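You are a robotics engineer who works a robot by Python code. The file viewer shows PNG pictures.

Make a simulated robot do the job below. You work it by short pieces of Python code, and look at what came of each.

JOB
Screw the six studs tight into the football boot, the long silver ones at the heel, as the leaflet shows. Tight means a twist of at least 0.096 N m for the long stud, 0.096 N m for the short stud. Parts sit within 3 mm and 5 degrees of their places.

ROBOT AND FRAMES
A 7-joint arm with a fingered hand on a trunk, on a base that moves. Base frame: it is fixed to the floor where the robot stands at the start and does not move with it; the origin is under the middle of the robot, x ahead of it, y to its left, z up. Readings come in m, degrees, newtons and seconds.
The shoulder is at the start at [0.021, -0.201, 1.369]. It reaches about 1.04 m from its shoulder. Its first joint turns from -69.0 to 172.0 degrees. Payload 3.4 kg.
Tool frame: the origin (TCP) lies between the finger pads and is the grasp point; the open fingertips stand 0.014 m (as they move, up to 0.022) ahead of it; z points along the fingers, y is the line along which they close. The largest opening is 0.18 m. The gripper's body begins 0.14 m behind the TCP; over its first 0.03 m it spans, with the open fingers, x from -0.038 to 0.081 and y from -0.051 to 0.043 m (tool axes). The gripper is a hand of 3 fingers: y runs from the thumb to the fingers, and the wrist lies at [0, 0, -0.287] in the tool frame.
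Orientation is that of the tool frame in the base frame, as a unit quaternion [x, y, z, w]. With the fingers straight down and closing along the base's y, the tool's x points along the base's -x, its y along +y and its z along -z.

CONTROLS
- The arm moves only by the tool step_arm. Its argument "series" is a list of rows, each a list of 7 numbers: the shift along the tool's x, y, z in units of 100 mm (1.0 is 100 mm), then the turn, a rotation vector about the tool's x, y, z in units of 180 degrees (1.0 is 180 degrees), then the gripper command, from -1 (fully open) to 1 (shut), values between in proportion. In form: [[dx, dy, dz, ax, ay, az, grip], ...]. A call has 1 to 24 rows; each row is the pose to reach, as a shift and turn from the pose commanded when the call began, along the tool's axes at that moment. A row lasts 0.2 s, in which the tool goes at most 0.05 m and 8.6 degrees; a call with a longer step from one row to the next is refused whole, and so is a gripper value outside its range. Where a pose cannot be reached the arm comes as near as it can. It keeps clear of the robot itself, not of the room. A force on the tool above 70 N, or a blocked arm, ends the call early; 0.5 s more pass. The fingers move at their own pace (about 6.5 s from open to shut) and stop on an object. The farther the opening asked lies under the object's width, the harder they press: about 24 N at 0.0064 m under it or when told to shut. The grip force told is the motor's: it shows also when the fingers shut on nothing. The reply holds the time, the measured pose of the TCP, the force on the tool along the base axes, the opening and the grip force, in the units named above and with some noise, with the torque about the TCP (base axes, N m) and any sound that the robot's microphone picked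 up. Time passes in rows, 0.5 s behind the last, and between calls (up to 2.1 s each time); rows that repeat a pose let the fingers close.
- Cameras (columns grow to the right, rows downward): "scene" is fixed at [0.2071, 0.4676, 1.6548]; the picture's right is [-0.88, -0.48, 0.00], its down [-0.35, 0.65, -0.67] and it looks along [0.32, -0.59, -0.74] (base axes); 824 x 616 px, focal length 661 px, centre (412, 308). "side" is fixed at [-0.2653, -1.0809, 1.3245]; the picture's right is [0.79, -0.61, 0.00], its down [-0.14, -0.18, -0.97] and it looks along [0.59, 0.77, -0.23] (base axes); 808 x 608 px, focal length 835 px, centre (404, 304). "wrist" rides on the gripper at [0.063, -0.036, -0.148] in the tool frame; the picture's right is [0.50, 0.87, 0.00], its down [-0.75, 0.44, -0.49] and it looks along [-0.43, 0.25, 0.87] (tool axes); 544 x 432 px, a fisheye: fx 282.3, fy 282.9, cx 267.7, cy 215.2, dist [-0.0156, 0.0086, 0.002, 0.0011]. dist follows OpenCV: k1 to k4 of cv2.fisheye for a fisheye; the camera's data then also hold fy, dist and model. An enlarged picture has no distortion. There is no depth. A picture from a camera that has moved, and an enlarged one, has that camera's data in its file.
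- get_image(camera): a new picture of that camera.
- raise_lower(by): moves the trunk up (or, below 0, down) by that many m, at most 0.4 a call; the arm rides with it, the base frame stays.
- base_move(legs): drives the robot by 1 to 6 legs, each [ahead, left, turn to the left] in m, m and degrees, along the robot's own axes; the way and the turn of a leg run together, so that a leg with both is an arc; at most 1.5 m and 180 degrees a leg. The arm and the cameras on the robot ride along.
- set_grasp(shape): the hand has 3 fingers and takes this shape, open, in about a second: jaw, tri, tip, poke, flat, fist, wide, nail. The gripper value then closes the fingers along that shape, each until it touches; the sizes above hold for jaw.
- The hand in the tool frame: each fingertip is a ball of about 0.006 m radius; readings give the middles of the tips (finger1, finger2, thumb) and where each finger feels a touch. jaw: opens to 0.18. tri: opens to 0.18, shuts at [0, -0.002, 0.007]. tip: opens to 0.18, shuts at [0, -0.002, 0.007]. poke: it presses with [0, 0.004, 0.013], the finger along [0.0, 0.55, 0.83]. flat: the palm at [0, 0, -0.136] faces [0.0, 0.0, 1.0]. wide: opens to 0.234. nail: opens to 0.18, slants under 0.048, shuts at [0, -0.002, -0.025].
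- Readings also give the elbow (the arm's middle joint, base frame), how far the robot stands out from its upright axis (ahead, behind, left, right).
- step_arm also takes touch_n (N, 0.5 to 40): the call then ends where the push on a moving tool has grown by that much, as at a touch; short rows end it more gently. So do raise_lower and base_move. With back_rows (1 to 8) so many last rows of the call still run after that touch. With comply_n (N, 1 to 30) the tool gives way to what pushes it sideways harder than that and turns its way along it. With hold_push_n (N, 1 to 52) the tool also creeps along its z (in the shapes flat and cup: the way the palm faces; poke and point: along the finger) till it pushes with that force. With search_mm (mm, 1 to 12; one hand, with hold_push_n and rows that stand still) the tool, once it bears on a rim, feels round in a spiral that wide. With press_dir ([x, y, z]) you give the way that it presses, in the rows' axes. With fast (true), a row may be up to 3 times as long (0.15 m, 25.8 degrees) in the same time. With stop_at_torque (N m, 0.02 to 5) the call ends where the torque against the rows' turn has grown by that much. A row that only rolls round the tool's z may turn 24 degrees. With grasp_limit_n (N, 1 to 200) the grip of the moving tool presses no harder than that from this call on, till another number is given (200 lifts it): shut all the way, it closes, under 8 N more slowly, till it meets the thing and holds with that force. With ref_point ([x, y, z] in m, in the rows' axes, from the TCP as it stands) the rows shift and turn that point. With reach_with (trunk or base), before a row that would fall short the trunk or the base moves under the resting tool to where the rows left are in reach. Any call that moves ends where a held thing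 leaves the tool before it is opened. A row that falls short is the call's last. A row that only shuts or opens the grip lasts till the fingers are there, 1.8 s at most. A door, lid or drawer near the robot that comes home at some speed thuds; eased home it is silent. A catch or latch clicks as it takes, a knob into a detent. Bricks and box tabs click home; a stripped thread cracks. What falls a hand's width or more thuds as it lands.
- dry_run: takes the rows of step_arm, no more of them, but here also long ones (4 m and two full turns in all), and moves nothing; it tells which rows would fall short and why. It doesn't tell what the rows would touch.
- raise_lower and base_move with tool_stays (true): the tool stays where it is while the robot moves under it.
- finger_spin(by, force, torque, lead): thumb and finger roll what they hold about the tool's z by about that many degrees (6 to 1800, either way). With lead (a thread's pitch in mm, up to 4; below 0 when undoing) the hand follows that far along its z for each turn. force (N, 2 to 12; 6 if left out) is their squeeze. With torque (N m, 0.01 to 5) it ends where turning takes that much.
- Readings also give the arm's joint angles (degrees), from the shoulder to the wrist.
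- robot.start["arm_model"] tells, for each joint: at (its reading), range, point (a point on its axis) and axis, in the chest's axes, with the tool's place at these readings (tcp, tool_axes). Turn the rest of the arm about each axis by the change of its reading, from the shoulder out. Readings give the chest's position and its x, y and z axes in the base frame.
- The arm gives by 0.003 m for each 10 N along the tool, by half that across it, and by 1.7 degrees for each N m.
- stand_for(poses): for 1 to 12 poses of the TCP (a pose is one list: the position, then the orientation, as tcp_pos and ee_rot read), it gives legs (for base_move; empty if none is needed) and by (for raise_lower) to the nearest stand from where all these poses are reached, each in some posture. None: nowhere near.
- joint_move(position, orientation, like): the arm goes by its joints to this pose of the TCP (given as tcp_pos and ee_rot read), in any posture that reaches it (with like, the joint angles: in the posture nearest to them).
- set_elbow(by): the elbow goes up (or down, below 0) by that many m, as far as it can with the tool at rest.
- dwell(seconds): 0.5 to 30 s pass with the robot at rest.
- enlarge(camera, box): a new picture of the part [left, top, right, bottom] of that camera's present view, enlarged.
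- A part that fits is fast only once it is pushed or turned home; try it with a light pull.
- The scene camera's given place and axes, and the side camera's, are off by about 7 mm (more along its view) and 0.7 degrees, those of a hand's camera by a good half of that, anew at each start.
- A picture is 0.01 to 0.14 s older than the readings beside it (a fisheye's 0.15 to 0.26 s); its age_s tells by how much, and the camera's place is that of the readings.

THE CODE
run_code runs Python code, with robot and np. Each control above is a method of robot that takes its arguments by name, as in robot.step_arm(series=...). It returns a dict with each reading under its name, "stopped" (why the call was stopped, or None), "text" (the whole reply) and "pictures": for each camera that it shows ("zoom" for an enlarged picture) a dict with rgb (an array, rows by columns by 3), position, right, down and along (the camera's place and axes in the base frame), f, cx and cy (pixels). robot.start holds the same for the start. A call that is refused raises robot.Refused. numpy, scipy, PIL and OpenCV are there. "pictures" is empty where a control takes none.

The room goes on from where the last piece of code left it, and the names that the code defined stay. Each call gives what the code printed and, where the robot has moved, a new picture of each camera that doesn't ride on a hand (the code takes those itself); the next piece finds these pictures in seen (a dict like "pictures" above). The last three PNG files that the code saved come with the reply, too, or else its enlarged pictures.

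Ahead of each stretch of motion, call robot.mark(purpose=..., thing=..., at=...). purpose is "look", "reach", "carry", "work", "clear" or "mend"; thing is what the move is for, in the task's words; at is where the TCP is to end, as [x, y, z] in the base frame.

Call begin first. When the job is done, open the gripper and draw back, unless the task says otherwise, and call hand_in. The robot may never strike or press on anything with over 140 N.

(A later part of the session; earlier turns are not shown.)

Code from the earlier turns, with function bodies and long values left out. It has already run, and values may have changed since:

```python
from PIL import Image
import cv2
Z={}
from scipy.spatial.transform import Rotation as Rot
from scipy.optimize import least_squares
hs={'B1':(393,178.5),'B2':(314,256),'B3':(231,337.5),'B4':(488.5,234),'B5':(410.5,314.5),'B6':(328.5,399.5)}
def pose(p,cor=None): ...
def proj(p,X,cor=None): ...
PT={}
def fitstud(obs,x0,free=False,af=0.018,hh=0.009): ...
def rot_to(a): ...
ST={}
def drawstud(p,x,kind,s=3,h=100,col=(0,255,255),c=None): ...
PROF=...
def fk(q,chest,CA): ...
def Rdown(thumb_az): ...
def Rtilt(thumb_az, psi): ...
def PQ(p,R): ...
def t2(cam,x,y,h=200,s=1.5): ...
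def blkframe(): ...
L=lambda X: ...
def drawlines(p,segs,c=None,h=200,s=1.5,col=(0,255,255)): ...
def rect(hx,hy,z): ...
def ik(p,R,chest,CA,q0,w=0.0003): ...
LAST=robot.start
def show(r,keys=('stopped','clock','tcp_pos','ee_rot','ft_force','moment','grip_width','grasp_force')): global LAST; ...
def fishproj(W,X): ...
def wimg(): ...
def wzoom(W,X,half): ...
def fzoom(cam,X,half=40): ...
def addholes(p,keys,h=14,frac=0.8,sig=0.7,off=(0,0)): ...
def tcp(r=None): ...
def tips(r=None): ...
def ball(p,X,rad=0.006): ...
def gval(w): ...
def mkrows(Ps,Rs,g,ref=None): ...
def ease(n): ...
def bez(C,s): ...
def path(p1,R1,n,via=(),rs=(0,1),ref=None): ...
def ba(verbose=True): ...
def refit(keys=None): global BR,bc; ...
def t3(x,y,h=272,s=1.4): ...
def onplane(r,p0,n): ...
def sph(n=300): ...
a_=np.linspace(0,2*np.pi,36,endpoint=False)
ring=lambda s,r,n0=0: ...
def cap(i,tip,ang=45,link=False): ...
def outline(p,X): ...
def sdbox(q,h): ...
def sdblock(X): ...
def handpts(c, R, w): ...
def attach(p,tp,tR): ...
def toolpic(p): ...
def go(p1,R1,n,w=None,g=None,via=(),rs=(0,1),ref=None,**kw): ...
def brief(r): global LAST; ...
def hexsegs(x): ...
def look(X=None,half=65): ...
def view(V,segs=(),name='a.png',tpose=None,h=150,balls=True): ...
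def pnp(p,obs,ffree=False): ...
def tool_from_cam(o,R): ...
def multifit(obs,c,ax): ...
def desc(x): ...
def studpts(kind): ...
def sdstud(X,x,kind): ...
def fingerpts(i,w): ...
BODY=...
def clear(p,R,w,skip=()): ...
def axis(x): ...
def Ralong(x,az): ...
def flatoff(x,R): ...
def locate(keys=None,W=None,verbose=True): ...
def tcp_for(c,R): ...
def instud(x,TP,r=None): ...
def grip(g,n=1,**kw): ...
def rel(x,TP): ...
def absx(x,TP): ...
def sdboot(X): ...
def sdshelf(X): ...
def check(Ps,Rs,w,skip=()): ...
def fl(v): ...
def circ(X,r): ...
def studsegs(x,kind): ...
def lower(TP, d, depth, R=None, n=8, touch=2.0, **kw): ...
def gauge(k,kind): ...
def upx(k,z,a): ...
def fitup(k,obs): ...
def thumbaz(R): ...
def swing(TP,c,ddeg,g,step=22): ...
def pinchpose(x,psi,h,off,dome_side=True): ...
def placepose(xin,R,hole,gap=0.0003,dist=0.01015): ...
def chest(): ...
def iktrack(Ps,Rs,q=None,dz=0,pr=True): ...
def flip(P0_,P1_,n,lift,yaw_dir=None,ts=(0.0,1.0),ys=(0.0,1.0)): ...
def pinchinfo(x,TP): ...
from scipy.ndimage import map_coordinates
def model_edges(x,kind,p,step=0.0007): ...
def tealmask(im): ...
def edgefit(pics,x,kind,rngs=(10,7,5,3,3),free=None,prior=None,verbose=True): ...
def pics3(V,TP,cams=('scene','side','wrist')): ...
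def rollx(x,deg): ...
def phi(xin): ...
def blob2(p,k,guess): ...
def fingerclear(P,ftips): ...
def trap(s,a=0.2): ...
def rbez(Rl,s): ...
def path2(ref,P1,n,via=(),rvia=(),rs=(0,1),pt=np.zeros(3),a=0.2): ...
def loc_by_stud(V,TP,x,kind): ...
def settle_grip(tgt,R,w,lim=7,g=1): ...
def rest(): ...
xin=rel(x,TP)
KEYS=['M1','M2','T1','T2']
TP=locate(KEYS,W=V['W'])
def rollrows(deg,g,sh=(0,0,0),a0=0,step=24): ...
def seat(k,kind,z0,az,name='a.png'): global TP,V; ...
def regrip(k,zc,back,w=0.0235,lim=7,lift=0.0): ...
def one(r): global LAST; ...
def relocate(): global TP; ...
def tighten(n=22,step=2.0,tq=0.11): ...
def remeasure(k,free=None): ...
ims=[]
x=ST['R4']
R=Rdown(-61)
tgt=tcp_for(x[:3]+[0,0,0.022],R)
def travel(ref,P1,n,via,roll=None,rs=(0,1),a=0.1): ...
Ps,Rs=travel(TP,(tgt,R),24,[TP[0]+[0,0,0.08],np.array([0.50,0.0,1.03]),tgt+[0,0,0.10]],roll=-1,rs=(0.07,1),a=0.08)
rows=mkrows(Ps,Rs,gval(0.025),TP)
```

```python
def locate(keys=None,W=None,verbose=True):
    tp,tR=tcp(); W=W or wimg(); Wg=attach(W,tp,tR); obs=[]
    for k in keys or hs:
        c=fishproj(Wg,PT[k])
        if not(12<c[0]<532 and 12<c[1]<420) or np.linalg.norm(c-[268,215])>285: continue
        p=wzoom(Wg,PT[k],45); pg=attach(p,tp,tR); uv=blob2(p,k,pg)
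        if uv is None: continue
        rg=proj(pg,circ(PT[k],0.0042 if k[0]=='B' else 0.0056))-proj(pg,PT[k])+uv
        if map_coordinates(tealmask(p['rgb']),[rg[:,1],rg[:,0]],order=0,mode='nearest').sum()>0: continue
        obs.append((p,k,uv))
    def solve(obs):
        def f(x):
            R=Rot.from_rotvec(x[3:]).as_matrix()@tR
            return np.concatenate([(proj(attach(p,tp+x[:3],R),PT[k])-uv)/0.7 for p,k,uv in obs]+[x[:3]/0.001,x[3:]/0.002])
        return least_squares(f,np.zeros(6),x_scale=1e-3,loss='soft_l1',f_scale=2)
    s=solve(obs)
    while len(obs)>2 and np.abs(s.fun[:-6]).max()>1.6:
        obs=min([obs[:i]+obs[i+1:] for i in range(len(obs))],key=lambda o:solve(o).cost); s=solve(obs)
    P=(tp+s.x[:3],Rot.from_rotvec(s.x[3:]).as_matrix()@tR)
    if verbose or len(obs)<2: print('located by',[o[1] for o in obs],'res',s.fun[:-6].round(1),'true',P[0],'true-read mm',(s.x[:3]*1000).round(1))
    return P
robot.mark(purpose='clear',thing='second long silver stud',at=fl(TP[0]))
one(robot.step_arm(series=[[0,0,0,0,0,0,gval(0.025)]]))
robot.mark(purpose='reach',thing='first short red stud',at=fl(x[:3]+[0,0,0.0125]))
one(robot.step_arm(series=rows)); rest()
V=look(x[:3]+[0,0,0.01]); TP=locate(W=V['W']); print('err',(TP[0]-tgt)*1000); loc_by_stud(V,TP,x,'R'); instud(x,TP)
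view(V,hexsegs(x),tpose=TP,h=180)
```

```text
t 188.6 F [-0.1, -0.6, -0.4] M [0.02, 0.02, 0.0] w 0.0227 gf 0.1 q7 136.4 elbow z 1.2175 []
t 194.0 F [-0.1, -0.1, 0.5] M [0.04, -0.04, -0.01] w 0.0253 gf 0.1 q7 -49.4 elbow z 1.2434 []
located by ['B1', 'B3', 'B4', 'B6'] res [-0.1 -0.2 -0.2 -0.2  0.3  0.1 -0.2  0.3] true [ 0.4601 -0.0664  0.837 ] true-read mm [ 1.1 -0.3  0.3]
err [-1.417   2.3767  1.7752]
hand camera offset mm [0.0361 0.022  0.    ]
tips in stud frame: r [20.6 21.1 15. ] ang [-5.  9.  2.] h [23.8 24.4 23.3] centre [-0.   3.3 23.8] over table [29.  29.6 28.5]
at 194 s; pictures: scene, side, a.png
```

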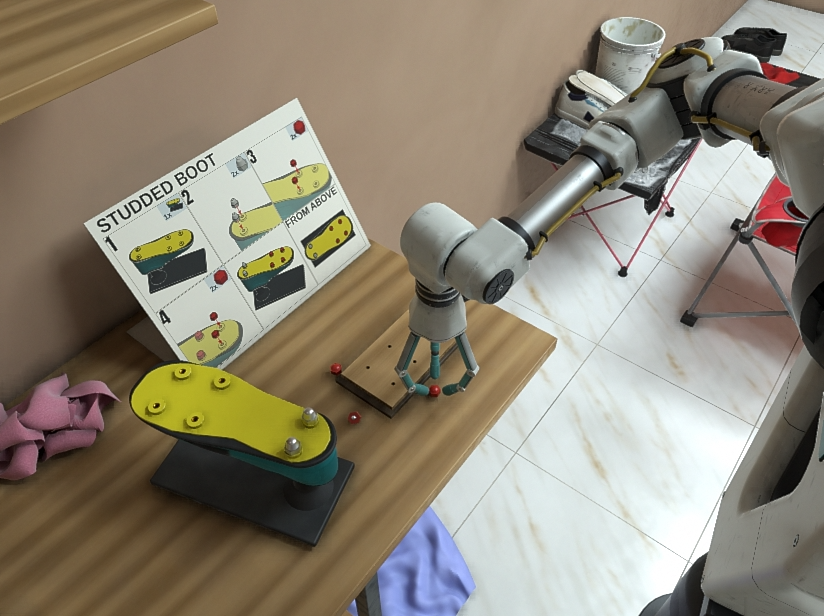

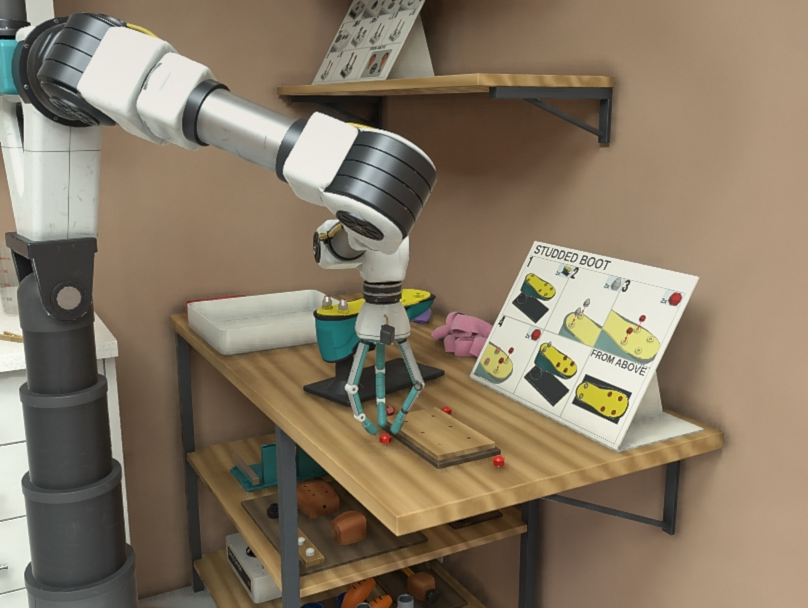

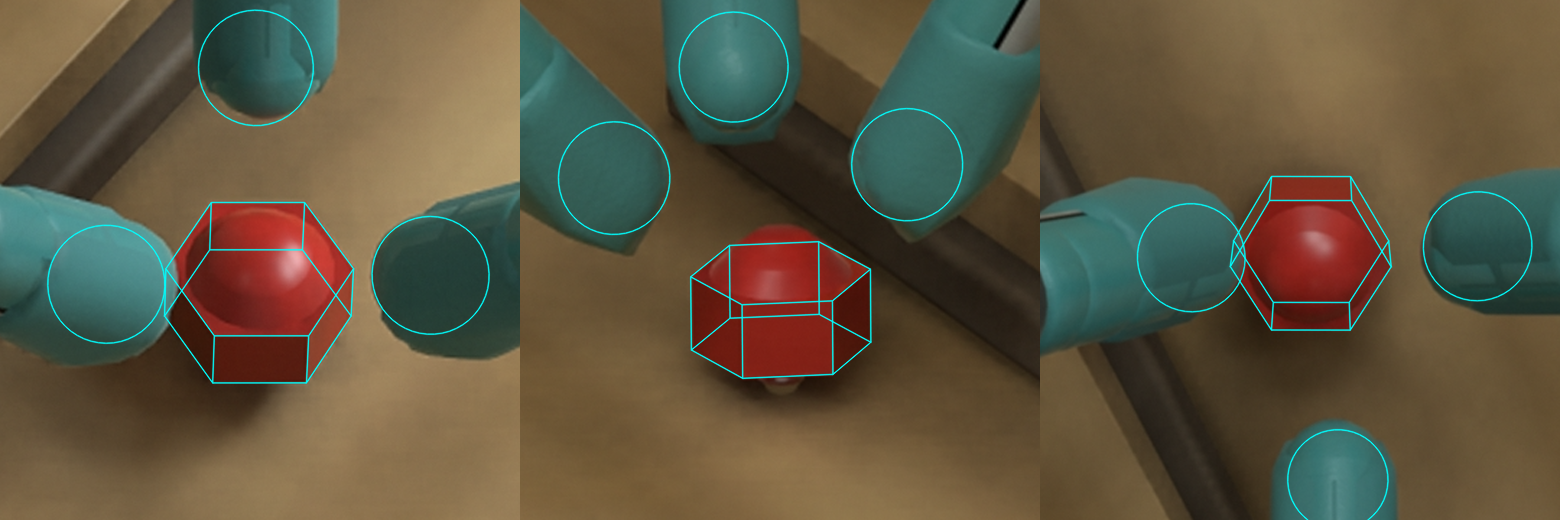

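```python
GC=np.array([0,-0.0002,0.007])
def pick(k,R,h=0.0055,w=0.025):
    global TP,V,xin
    x=ST[k]; tgt=tcp_for(x[:3]+axis(x)*h,R)
    Ps,Rs=path(tgt,R,7,[tgt+axis(x)*0.014],ref=TP); r=robot.step_arm(series=mkrows(Ps,Rs,gval(w),TP),touch_n=3); one(r); rest()
    V=look(x[:3]+axis(x)*0.005); TP=locate(W=V['W']); e=TP[0]-tgt; print('err',e*1000); T2=loc_by_stud(V,TP,x,k[0]); view(V,hexsegs(x),tpose=TP,h=160,name='a.png')
    if r['stopped'] or r.get('touch') or np.linalg.norm(T2[0]-TP[0])>0.0005 or np.linalg.norm(e)>0.003: print('NOT GRIPPED'); return
    if np.linalg.norm(e[:2])>0.0005 or abs(e[2])>0.0012: settle_grip(TP[0]-e*0.8,TP[1],w)
    else: grip(1,grasp_limit_n=7)
    rest(); V=look(x[:3]+axis(x)*0.005); TP=locate(W=V['W'])
    y=edgefit(pics3(V,TP),x,k[0],rngs=(8,6,4,3)); desc(y); instud(y,TP); xin=rel(y,TP); print('in hand',xin[:3],axis(xin))
    view(V,hexsegs(y),tpose=TP,h=160,balls=False,name='b.png')
pick('R4',Rdown(-61.2))
```

```text
t 195.8 F [0.2, 0.9, -0.2] M [0.0, 0.0, -0.03] w 0.0253 gf 0.1 q7 -49.6 elbow z 1.2397 []
located by ['B1', 'B3', 'B4', 'B6'] res [ 0.1 -0.1 -0.  -0.3 -0.3  0.1  0.3  0.2] true [ 0.4617 -0.0694  0.8189] true-read mm [-0.6  0.7  0.1]
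err [ 0.1074 -0.2694  0.1969]
hand camera offset mm [ 0.0149 -0.1556  0.    ]
clock: 197.3
tcp_pos: [0.4623, -0.0702, 0.8186]
ee_rot: [-0.249, 0.969, 0.001, 0.002]
ft_force: [0.4, -0.1, -0.3]
mean force: [-0.11, 0.11, 0.41]
moment: [0.01, -0.04, 0.01]
grip_width: 0.0173
grasp_force: 5.9
fingertips: [[0.0119, 0.0064, 0.0074], [-0.0117, 0.0063, 0.0065], [-0.0006, -0.013, 0.0073]]
touch: [[0.0077, 0.005, 0.0072], [-0.0098, 0.0056, 0.0071], [-0.0002, -0.0093, 0.0068]]
joint angles: [57.4, 58.2, -96.4, 120.3, 56.0, -70.6, -49.6]
elbow: [0.2527, -0.3358, 1.2397]
joints allow a turn about the tool's z of: [310.0, -130.0]
--
located by ['B1', 'B4', 'B6'] res [ 0.4 -0.1 -0.5  0.1  0.2  0. ] true [ 0.4612 -0.0697  0.8179] true-read mm [-1.1  0.5 -0.7]
edge pts [134, 120, 132] median res 0.43
base [ 0.4614 -0.0695  0.807 ] axis [-0.0333 -0.0315  0.9989] tilt 2.6 az -136.5 vertex z [ 0.4  0.3 -0.1 -0.4 -0.3  0.1] vaz 28.4
tips in stud frame: r [13.6 13.3 13. ] ang [ 2. -1.  3.] h [4.  3.9 3.8] centre [ 0.1 -0.1  3.9] over table [ 9.5 10.5  9.6]
in hand [-0.0002  0.      0.011 ] [ 0.0406 -0.0102 -0.9991]
at 197 s; pictures: scene, side, a.png, b.png
```

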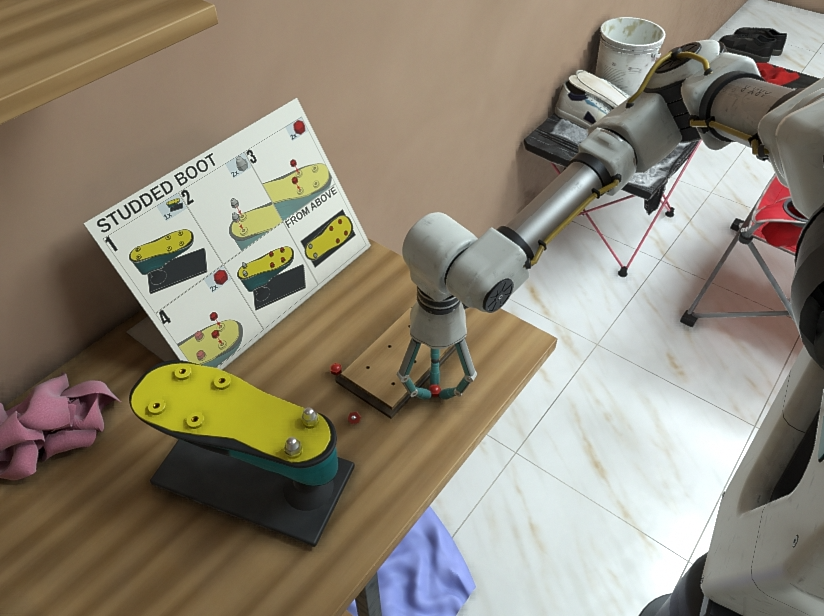

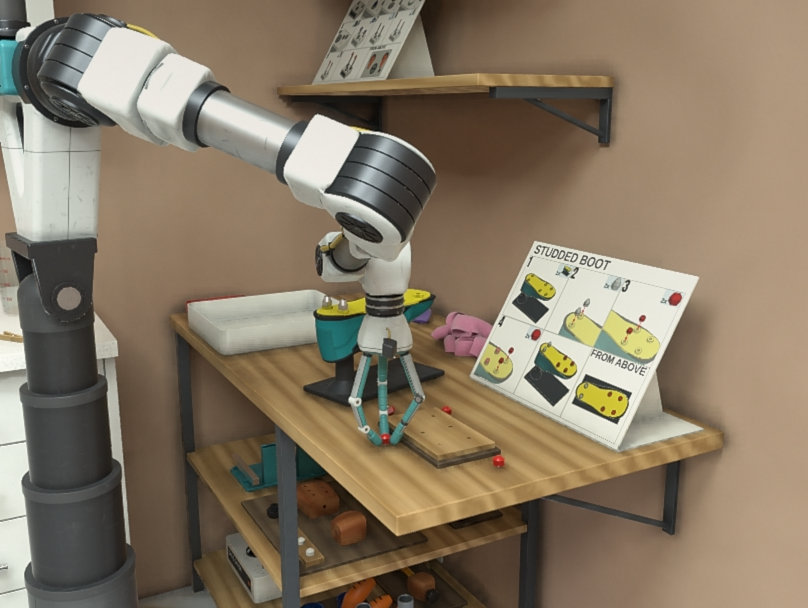

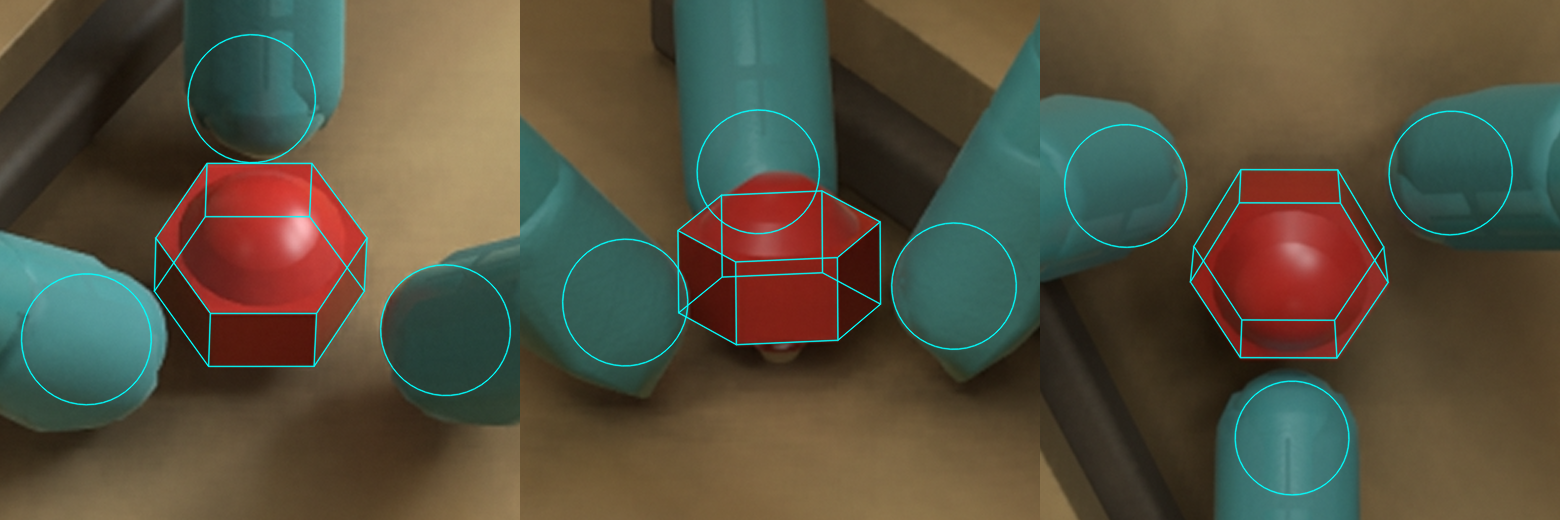

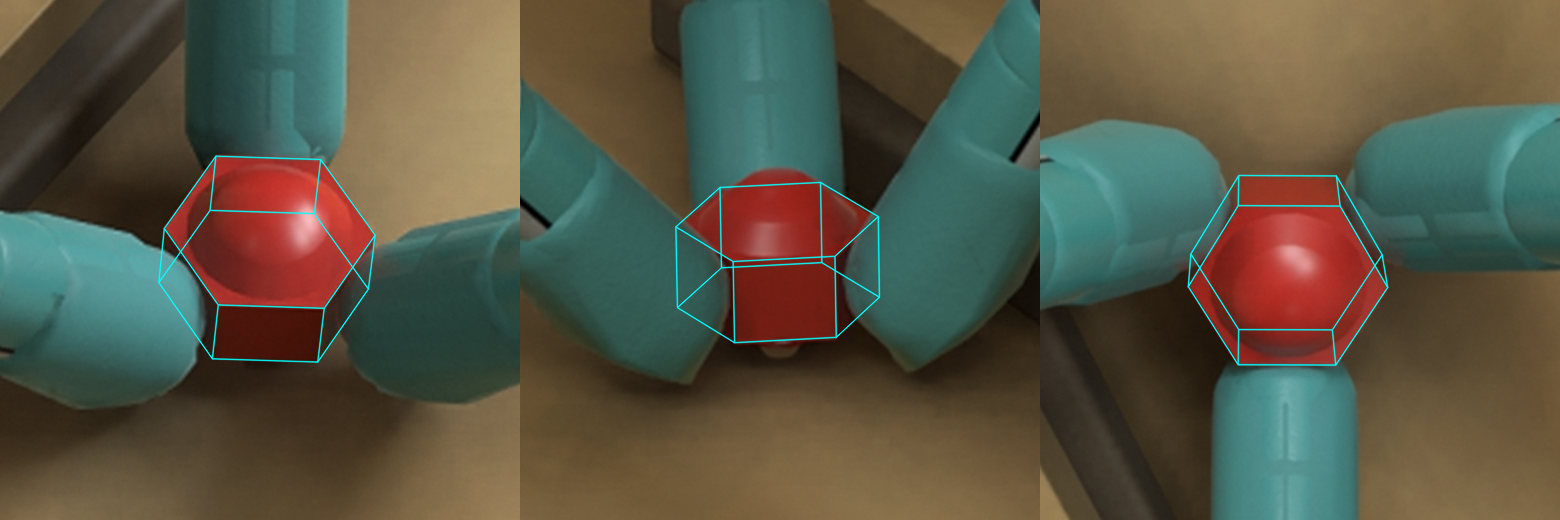

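```python
BODY=np.vstack([BODY,np.c_[0.055*np.cos(a_),0.055*np.sin(a_),-0.329+0*a_]])
def minclear(Ps,Rs,w,skip):
    m={}
    for p,R in zip(Ps,Rs):
        X=np.vstack([fingerpts(i,w) for i in range(3)]+[BODY])@R.T+p
        for k,v in (('boot',sdboot(X).min()),('shelf',sdshelf(X).min())): m[k]=min(m.get(k,1e9),float(v))
    return m
def carry(k,sock,az,thing,via,n=19,cams=('scene','side','wrist'),roll=None):
    global TP,V,xin,KEYS
    R=Rdown(az); tgt=PT[sock]+[0,0,0.0054+0.006]-R@xin[:3]
    Ps,Rs=travel(TP,(tgt,R),n,[TP[0]+via[0],np.array(via[1]),tgt+via[2]],rs=(0.1,0.95),a=0.2,roll=roll); check(Ps,Rs,0.016,[k]); m=minclear(Ps,Rs,0.016,[k])
    rows=mkrows(Ps,Rs,1,TP); d=robot.dry_run(series=rows)['text']; assert d.startswith('every row') and m['shelf']>17 and m['boot']>8,(d,m)
    robot.mark(purpose='carry',thing=thing,at=fl(PT[sock]+[0,0,0.015]))
    one(robot.step_arm(series=rows)); rest()
    KEYS=[q for q in KEYS if q!=sock]
    V=look(); TP=locate(KEYS,W=V['W']); print('err mm',(TP[0]-tgt)*1000)
    x=edgefit(pics3(V,TP,cams),absx(xin,TP),k[0],rngs=(12,8,5,3)); desc(x); xin=rel(x,TP); print(xin[:3],axis(xin)); ST[k]=x
    print('tip to socket',(PT[sock]-x[:3]+axis(x)*0.0054)*1000)
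    view(V,studsegs(x,k[0])+[circ(PT[sock],0.0045)],tpose=TP,balls=False)
carry('R4','M2',-35,'first short red stud to the middle pair',[[0,0,0.11],[0.58,0.05,1.05],[-0.005,-0.01,0.035]])
```

```text
roll -26.0 max step 2.0 0.036
  table min 4.5 [4, 13, 28, 46, 68, 92, 115, 137, 157, 173, 186, 195, 200, 202, 200, 195, 188, 182, 179]
  block min 6.3 [6, 11, 18, 31, 51, 74, 97, 119, 140, 163, 186, 208, 230, 248, 262, 271, 276, 276, 275]
  boot min 12.4 [119, 118, 116, 111, 102, 90, 79, 69, 54, 44, 32, 29, 34, 35, 33, 28, 22, 15, 12]
  shelf min 27.3 
t 201.7 F [-0.2, 0.4, -0.5] M [-0.01, 0.0, -0.04] w 0.0182 gf 7.5 q7 -73.7 elbow z 1.2984 []
located by ['M1', 'T1'] res [-0.2 -0.2  0.3  0. ] true [0.6484 0.211  0.9941] true-read mm [-1.7 -2.1 -1.5]
err mm [-0.063  -1.0048 -1.4728]
edge pts [107, 88, 130] median res 0.48
base [0.6487 0.2109 0.984 ] axis [-0.0316 -0.0212  0.9993] tilt 2.2 az -146.2 vertex z [ 0.4  0.1 -0.3 -0.4 -0.1  0.3] vaz 52.7
[-0.0001 -0.0003  0.0101] [ 0.033   0.0148 -0.9993]
tip to socket [-0.3295  1.1857 -5.3576]
at 202 s; pictures: scene, side, a.png
```

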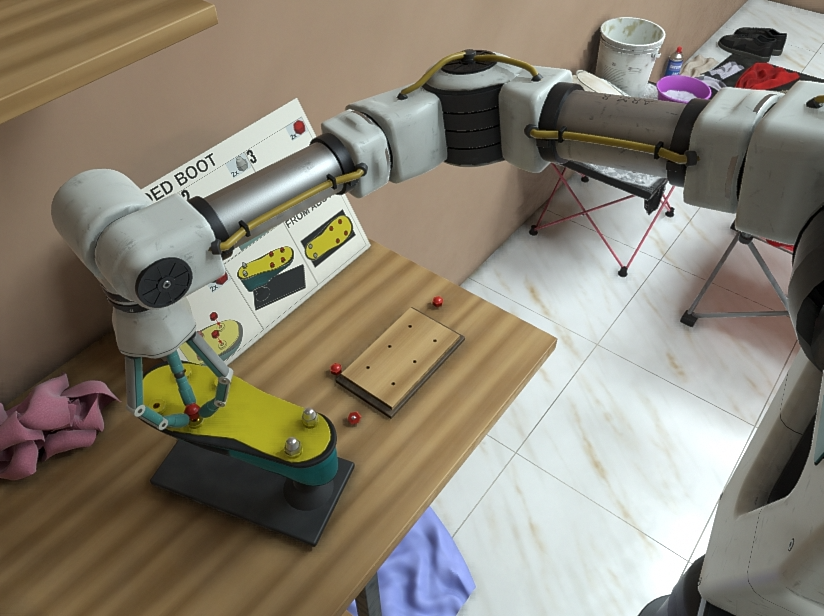

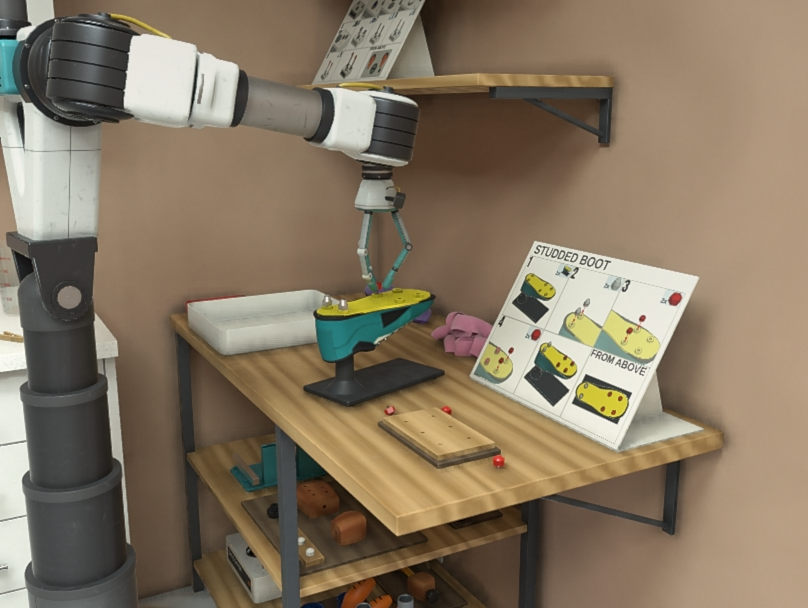

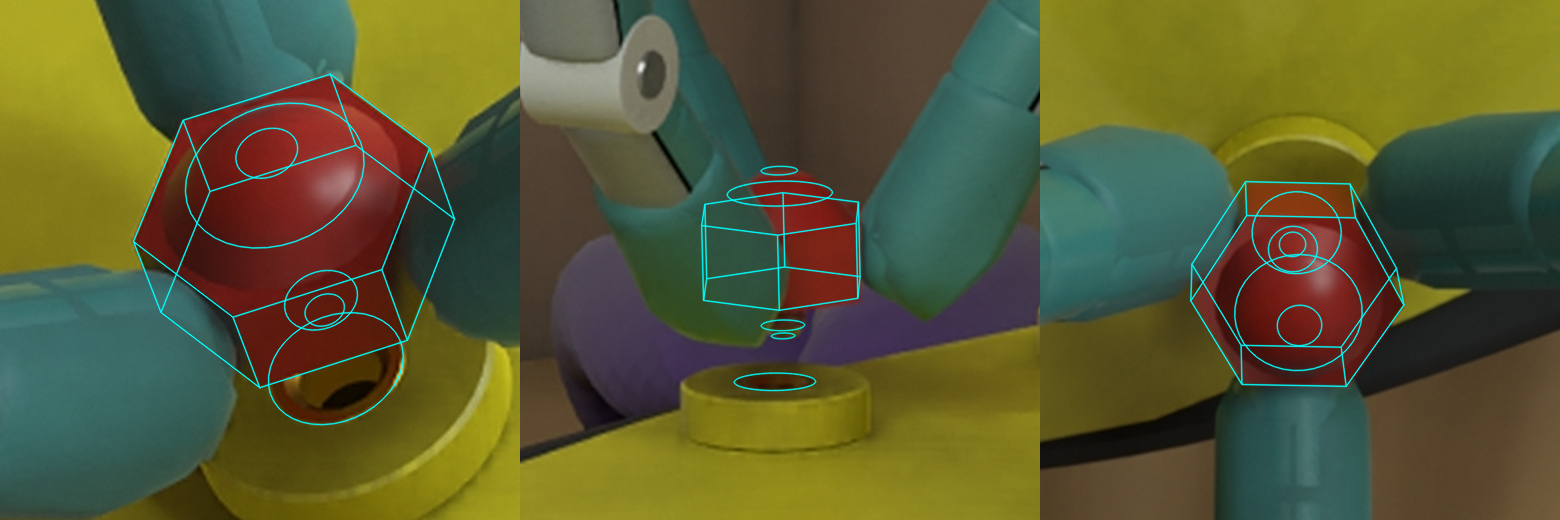

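```python
SEATED=['S1','S2']
def locate2(keys,studs,W=None,verbose=False):
    tp,tR=tcp(); tp=tp+BIAS; W=W or wimg(); Wg=attach(W,tp,tR); obs=[]
    def vis(X):
        c=fishproj(Wg,X); return 25<c[0]<519 and 25<c[1]<407 and np.linalg.norm(c-[268,215])<275
    for k in keys:
        if not vis(PT[k]): continue
        p=wzoom(Wg,PT[k],45); pg=attach(p,tp,tR); uv=blob2(p,k,pg)
        if uv is None: continue
        rg=proj(pg,circ(PT[k],0.0056))-proj(pg,PT[k])+uv
        if map_coordinates(tealmask(p['rgb']),[rg[:,1],rg[:,0]],order=0,mode='nearest').sum()==0: obs.append((p,k,PT[k],uv,0.7))
    for k in studs:
        x=ST[k]; X=x[:3]+axis(x)*0.006
        if not vis(X): continue
        p=wzoom(Wg,X,60); pg=attach(p,tp,tR)
        rg=proj(pg,circ(X,0.008))
        if map_coordinates(tealmask(p['rgb']),[rg[:,1],rg[:,0]],order=0,mode='nearest').mean()>0.2: continue
        F=np.vstack([fingerpts(i,0.018) for i in range(3)])@tR.T+tp; o=pose(pg)[0]; d=(X-o)/np.linalg.norm(X-o); df=(F-o)/np.linalg.norm(F-o,axis=1)[:,None]
        if np.linalg.norm(X-tp)>0.025 and np.arccos((df@d).max())*np.linalg.norm(X-o)<0.009: continue
        y=edgefit([pg],x,k[0],rngs=(14,10,7,4,3),free=[1,1,0,0,0,1],verbose=False); obs.append((p,k,X,proj(pg,y[:3]+axis(y)*0.006),1.2))
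    def solve(obs):
        def f(x):
            R=Rot.from_rotvec(x[3:]).as_matrix()@tR
            return np.concatenate([(proj(attach(p,tp+x[:3],R),X)-uv)/s for p,k,X,uv,s in obs]+[x[:3]/0.0009,x[3:]/0.002])
        return least_squares(f,np.zeros(6),x_scale=1e-3,loss='soft_l1',f_scale=2)
    s=solve(obs)
    while len(obs)>2 and np.abs(s.fun[:-6]).max()>1.8:
        obs=min([obs[:i]+obs[i+1:] for i in range(len(obs))],key=lambda o:solve(o).cost); s=solve(obs)
    if verbose or len(obs)<2: print('located by',[o[1] for o in obs],'res',s.fun[:-6].round(1),'shift mm',(s.x[:3]*1000).round(1))
    return tp+s.x[:3],Rot.from_rotvec(s.x[3:]).as_matrix()@tR
BIAS=np.array([-0.0005,-0.0012,-0.0003])
def hexlag(k,sock,gap):
    """angle by which the hexagon trails the fingers, and the true tool pose"""
    global TP,V
    rest(); tp,tR=tcp(); W=wimg(); X=tp+tR[:,2]*0.007; p=wzoom(attach(W,tp,tR),X,65); th=thumbaz(tR)
    pg=attach(p,np.r_[PT[sock][:2],tp[2]],tR)
    y=edgefit([pg],upx(sock,gap,th+35),k[0],rngs=(12,9,7,4,3,3),free=[1,1,0,0,0,1],verbose=False)
    a=np.degrees(Rot.from_rotvec(y[3:]).as_euler('xyz')[2]); ST[k]=upx(sock,gap,a); lag=(a-th)%60-30
    TP=locate2(KEYS,SEATED+[k],W); print('   TCP over socket',((TP[0]-PT[sock])*1000).round(1),'hex az',round(a%60,1),'lag',round(lag,1)); return lag
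def seatview(k,sock,name='a.png'):
    V=look(PT[sock]+[0,0,0.008]); view(V,hexsegs(ST[k])+[circ(ST[k][:3]+[0,0,PROF[k[0]][-1][1]],0.002)],tpose=TP,balls=False,h=120,name=name)
def start_thread(k,sock,thing):
    global DONE,LAG
    x=ST[k]; d=PT[sock]-(x[:3]-axis(x)*0.0054)
    a=TP[0]+d+[0,0,0.001]; Ps,Rs=path(a,TP[1],3,ref=TP); Ps+=[a-[0,0,0.0041*(i+1)/4] for i in range(4)]
    r=robot.step_arm(series=mkrows(Ps,[TP[1]]*7,1,TP),touch_n=5); one(r)
    l0=hexlag(k,sock,0.0033); seatview(k,sock,'a.png')
    if r['stopped']: return
    robot.mark(purpose='work',thing=thing,at=fl(PT[sock]+[0,0,0.0135]))
    dg=125-LAST['joint angles'][6]; r=robot.step_arm(series=rollrows(dg,1),stop_at_torque=0.08); one(r)
    LAG=hexlag(k,sock,0.0033-dg/450e3); DONE=dg-(LAG-l0); print('turned',DONE); seatview(k,sock,'b.png')
start_thread('R4','M2','screw the first short red stud into the middle pair')
```

```text
t 203.3 F [-2.2, 0.2, 0.9] M [-0.01, 0.03, 0.0] w 0.0182 gf 7.0 q7 -73.9 elbow z 1.2914 []
   TCP over socket [ 0.2 -0.2 14. ] hex az 52.9 lag -1.7
t 206.3 F [1.0, -0.3, 0.9] M [0.01, -0.03, -0.01] w 0.0179 gf 7.6 q7 120.9 elbow z 1.2269 []
   TCP over socket [ 0.4 -0.5 13.2] hex az 34.1 lag -1.7
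turned 198.96601788197376
at 206 s; pictures: scene, side, a.png, b.png
```

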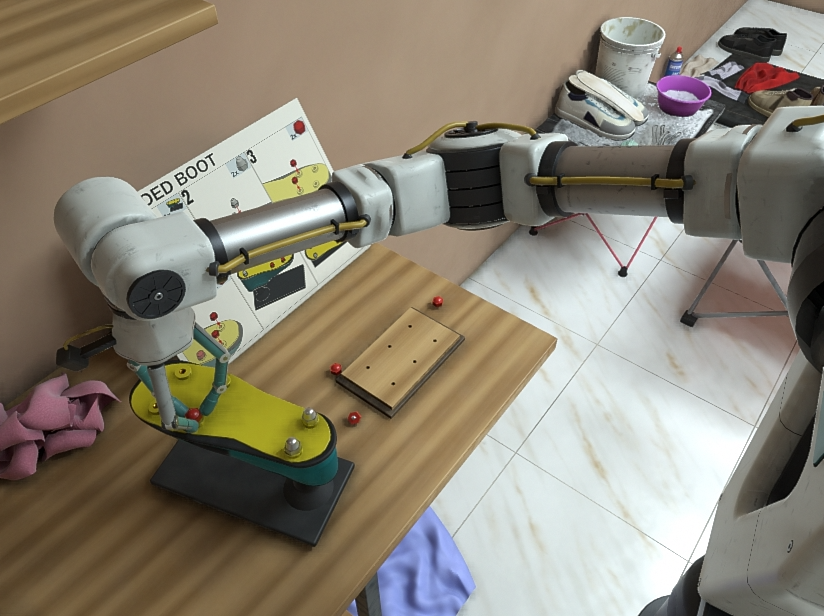

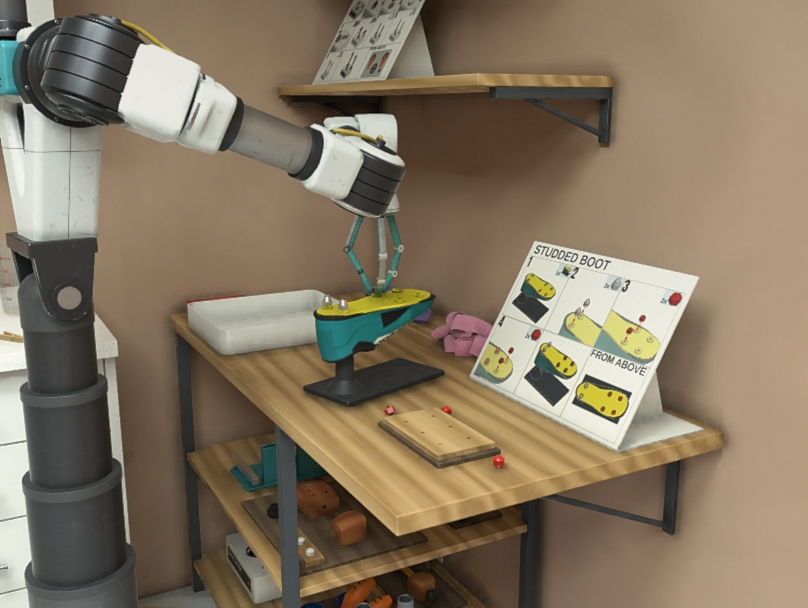

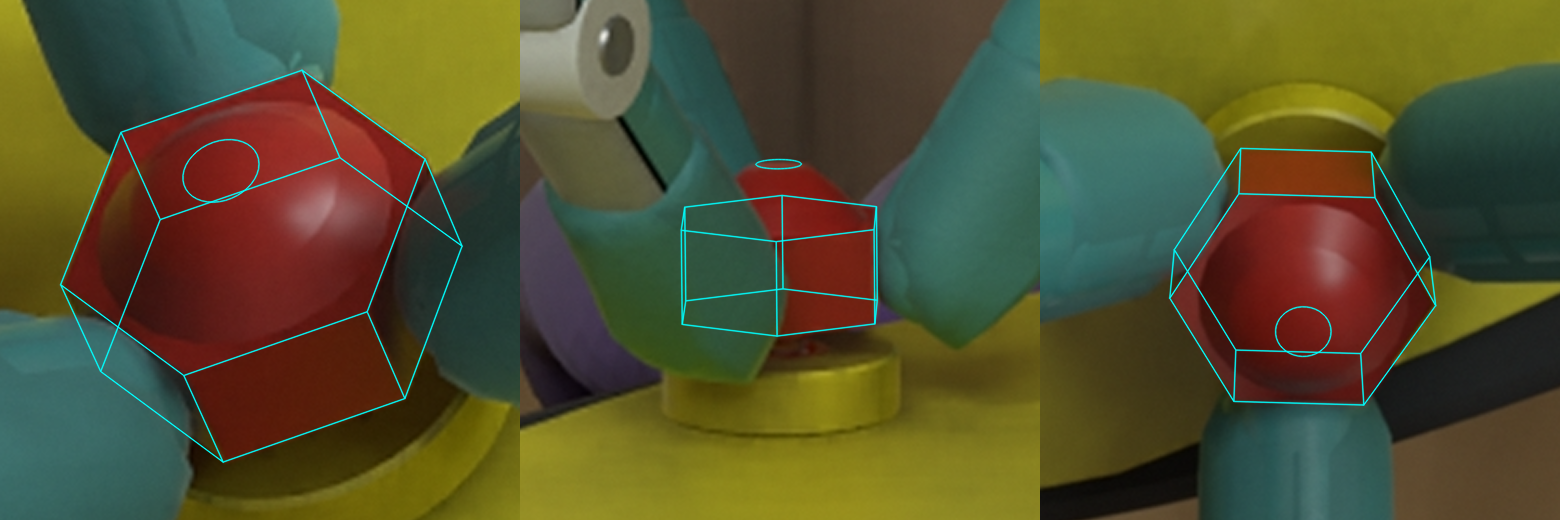

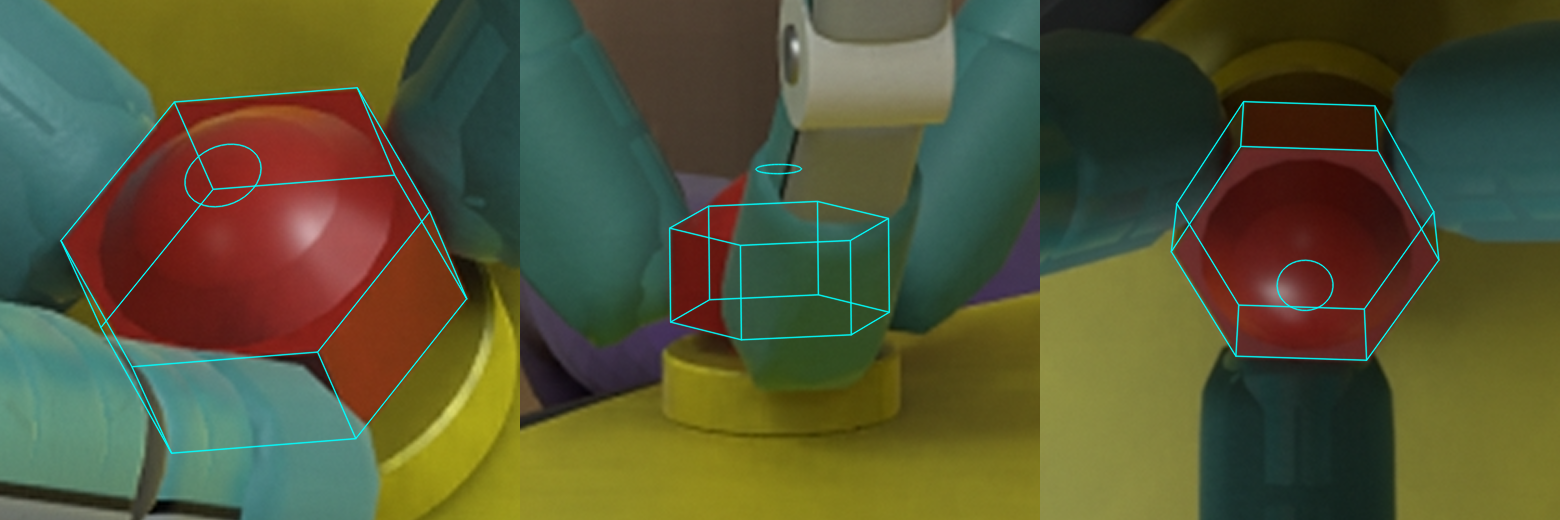

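```python
def run_down(k,sock,total=1412,zc=0.0070):
    global DONE,LAG
    n=int(np.ceil((total-DONE)/252))
    for i in range(n):
        dg=(total-DONE)/(n-i)+1
        r=regrip(sock,zc,240+LAG,w=0.025)
        if r['stopped']: return False
        r=robot.step_arm(series=rollrows(dg,1),stop_at_torque=0.065); one(r)
        LAG=hexlag(k,sock,max(0.0033-(DONE+dg)/450e3,0.0001))
        if r['stopped']: return False
        DONE+=dg-LAG
        if abs(LAG)>14: return False
    print('turned',DONE); return True
print(run_down('R4','M2')); seatview('R4','M2')
```

```text
t 211.5 F [0.2, -0.3, -0.1] M [0.02, 0.0, 0.02] w 0.0153 gf 6.6 q7 -113.1 elbow z 1.2976 []
t 214.5 F [-0.1, 1.8, -3.1] M [0.01, 0.0, -0.02] w 0.0152 gf 7.1 q7 126.2 elbow z 1.2225 []
   TCP over socket [ 0.2 -0.6 12. ] hex az 33.5 lag 3.3
t 219.3 F [0.0, -0.2, 0.4] M [0.0, 0.0, 0.02] w 0.0144 gf 7.2 q7 -112.4 elbow z 1.3014 []
t 222.3 F [0.7, 0.5, 0.7] M [0.03, -0.04, 0.04] w 0.0145 gf 6.5 q7 127.2 elbow z 1.2302 []
   TCP over socket [-0.1 -0.5 15.1] hex az 32.3 lag 2.5
t 227.2 F [0.0, -0.1, -0.2] M [-0.05, -0.02, -0.02] w 0.0178 gf 6.5 q7 -111.4 elbow z 1.3021 []
t 230.2 F [-0.4, -1.4, 0.0] M [-0.03, 0.03, -0.01] w 0.0174 gf 7.1 q7 129.4 elbow z 1.2293 []
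   TCP over socket [-0.  -0.4 13.8] hex az 28.6 lag 1.2
t 234.7 F [-1.2, 0.2, -1.0] M [0.01, -0.02, 0.03] w 0.0179 gf 6.3 q7 -107.4 elbow z 1.3057 []
t 237.9 F [-0.4, 0.0, -0.6] M [-0.04, 0.02, 0.01] w 0.0167 gf 5.0 q7 133.0 elbow z 1.2285 []
   TCP over socket [-0.  -0.2 14.1] hex az 25.4 lag 1.7
t 242.7 F [-1.0, 0.6, 0.0] M [0.01, -0.02, 0.02] w 0.0175 gf 6.9 q7 -104.4 elbow z 1.3033 []
t 245.7 F [-0.9, -2.3, -0.7] M [-0.04, 0.02, 0.02] w 0.0174 gf 6.5 q7 136.8 elbow z 1.2287 []
   TCP over socket [-0.  -0.4 14.3] hex az 21.1 lag 1.0
turned 1412.0433610332595
True
at 246 s; pictures: scene, side, a.png
```

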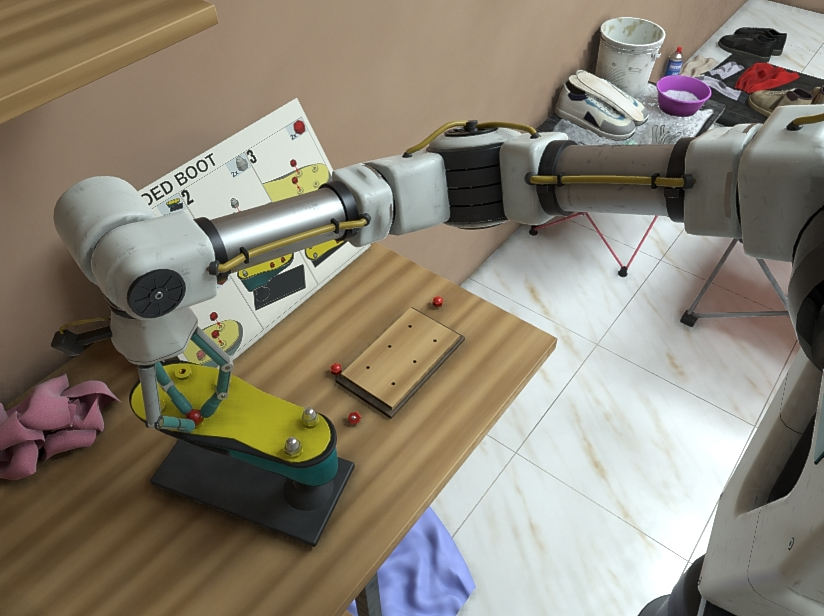

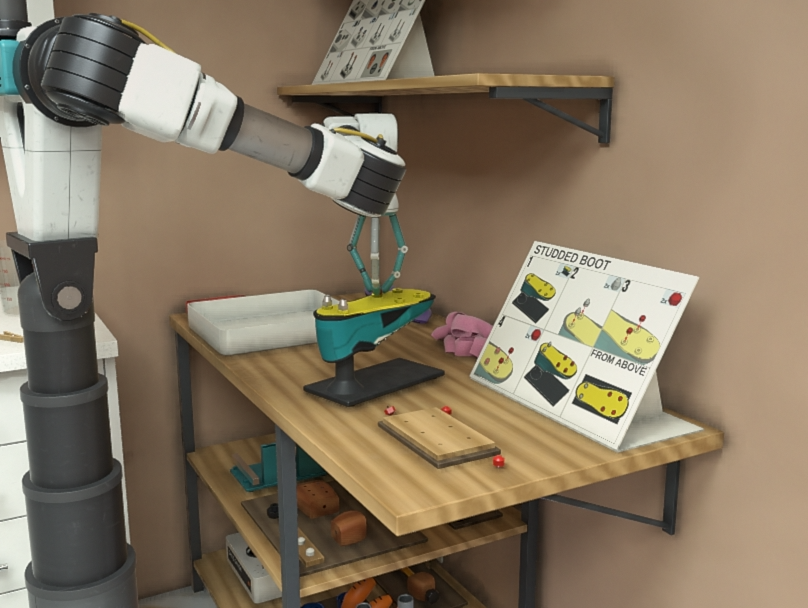

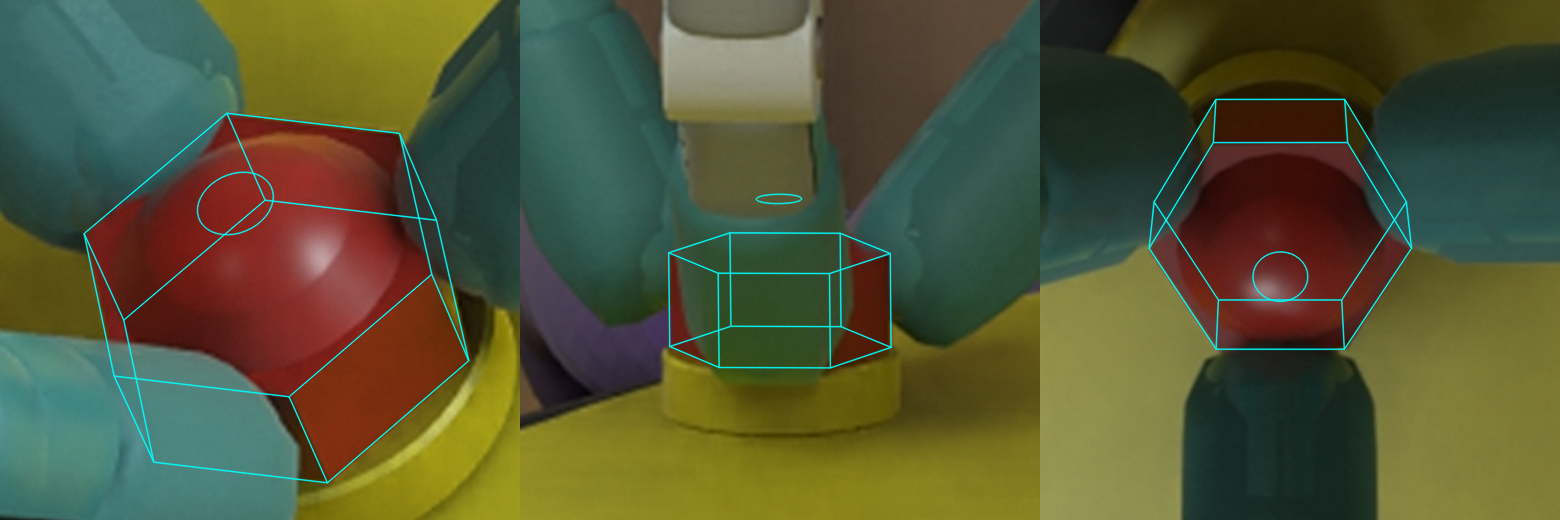

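```python
tighten(n=18,tq=0.115); hexlag('R4','M2',0.0001); seatview('R4','M2')
```

```text
t 251.3 F [-3.7, -1.4, 4.2] M [-0.07, 0.0, 0.11] w 0.0166 gf 19.8 q7 171.2 elbow z 1.2174 []
[[0.0075, 0.0053, 0.0123], [-0.0081, 0.005, 0.0119], [-0.0004, -0.0097, 0.011]]
   TCP over socket [-0.1 -1.  18. ] hex az 45.6 lag 1.3
at 251 s; pictures: scene, side, a.png
```

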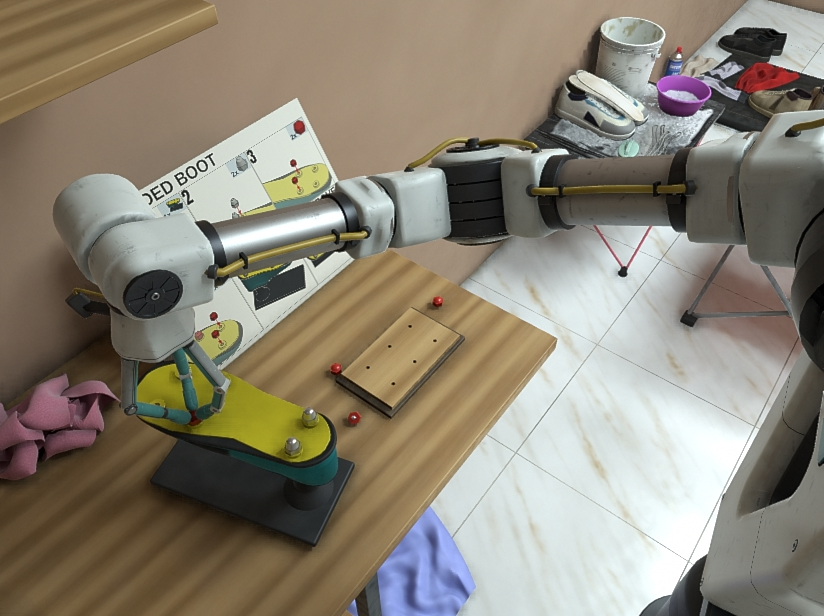

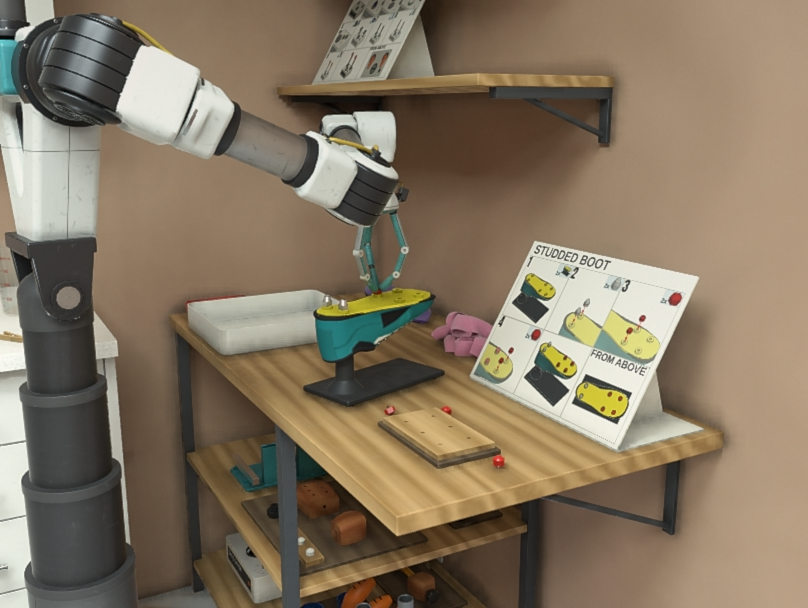

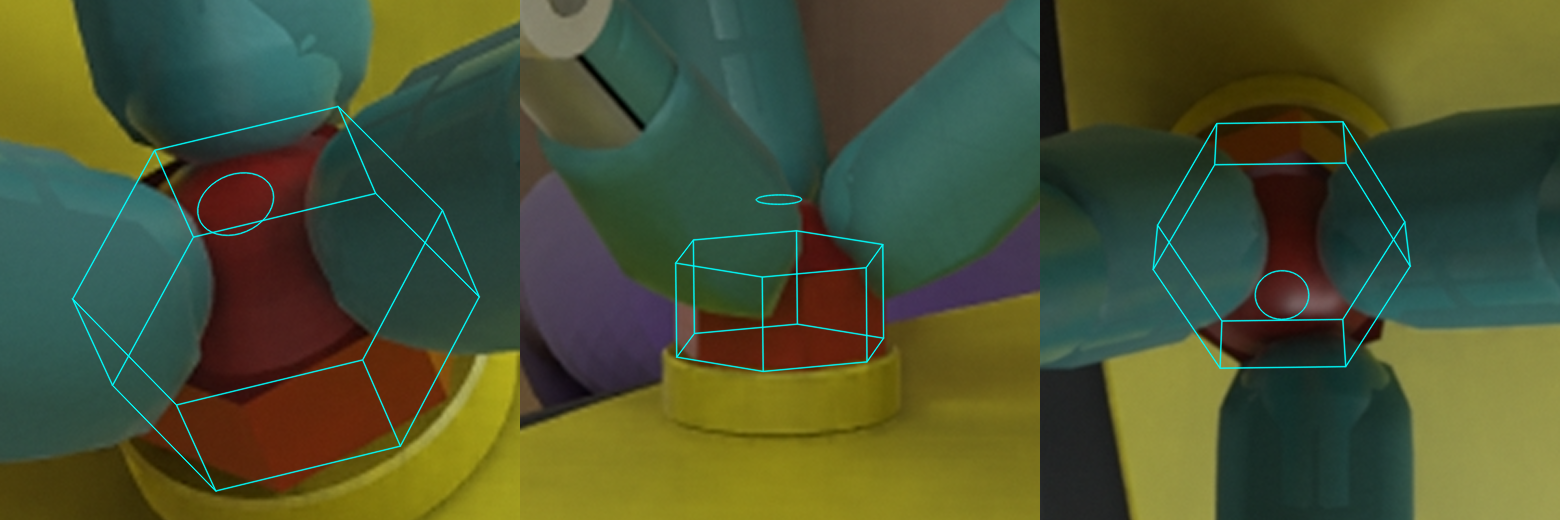

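```python
robot.mark(purpose='mend',thing='grip the first short red stud lower and tighten it',at=fl(PT['M2']+[0,0,0.012]))
one(robot.step_arm(series=[[0,0,0,0,0,0,gval(0.025)]])); rest()
def hexaz(k,sock,gap,cams=('scene',)):
    pics=[fzoom(c,PT[sock]+[0,0,0.006]) for c in cams]; best=None; out=[]
    for a in np.arange(0,60,1.0):
        x=upx(sock,gap,a); sc_=0
        for p in pics:
            if '_g' not in p:
                im=cv2.GaussianBlur(p['rgb'].astype(np.float32),(0,0),1.2); p['_g']=(cv2.Sobel(im,-1,1,0),cv2.Sobel(im,-1,0,1),cv2.dilate(tealmask(p['rgb']),np.ones((7,7))))
            P,T=model_edges(x,k[0],p); R=Rot.from_rotvec(x[3:]).as_matrix(); u=proj(p,P@R.T+x[:3]); t=proj(p,(P+T*1e-4)@R.T+x[:3])-u; t/=np.linalg.norm(t,axis=1)[:,None]
            i,j=u[:,1].astype(int),u[:,0].astype(int); g=np.linalg.norm(-t[:,1:2]*p['_g'][0][i,j]+t[:,0:1]*p['_g'][1][i,j],axis=1); sc_+=(np.sqrt(g)*(1-p['_g'][2][i,j])).mean()
        out.append(sc_)
    return float(np.argmax(out))
a=hexaz('R4','M2',0.0001); print(a); ST['R4']=upx('M2',0.0001,a)
TP=locate2(KEYS,SEATED+['R4'],verbose=True); LAG=(a-thumbaz(TP[1]))%60-30; print((TP[0]-PT['M2'])*1000,LAG); seatview('R4','M2')
```

```text
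t 253.2 F [0.1, 0.2, 0.0] M [0.03, -0.01, -0.02] w 0.0256 gf 0.1 q7 171.3 elbow z 1.216 []
7.0
located by ['T1', 'T2', 'S2', 'R4'] res [-0.2 -0.2  0.3  0.3  0.2 -0.  -0.2 -0.1] shift mm [-0.5 -1.4 -0.8]
[ 0.7122 -0.9753 18.1636] 22.714340098683792
at 253 s; pictures: scene, side, a.png
```

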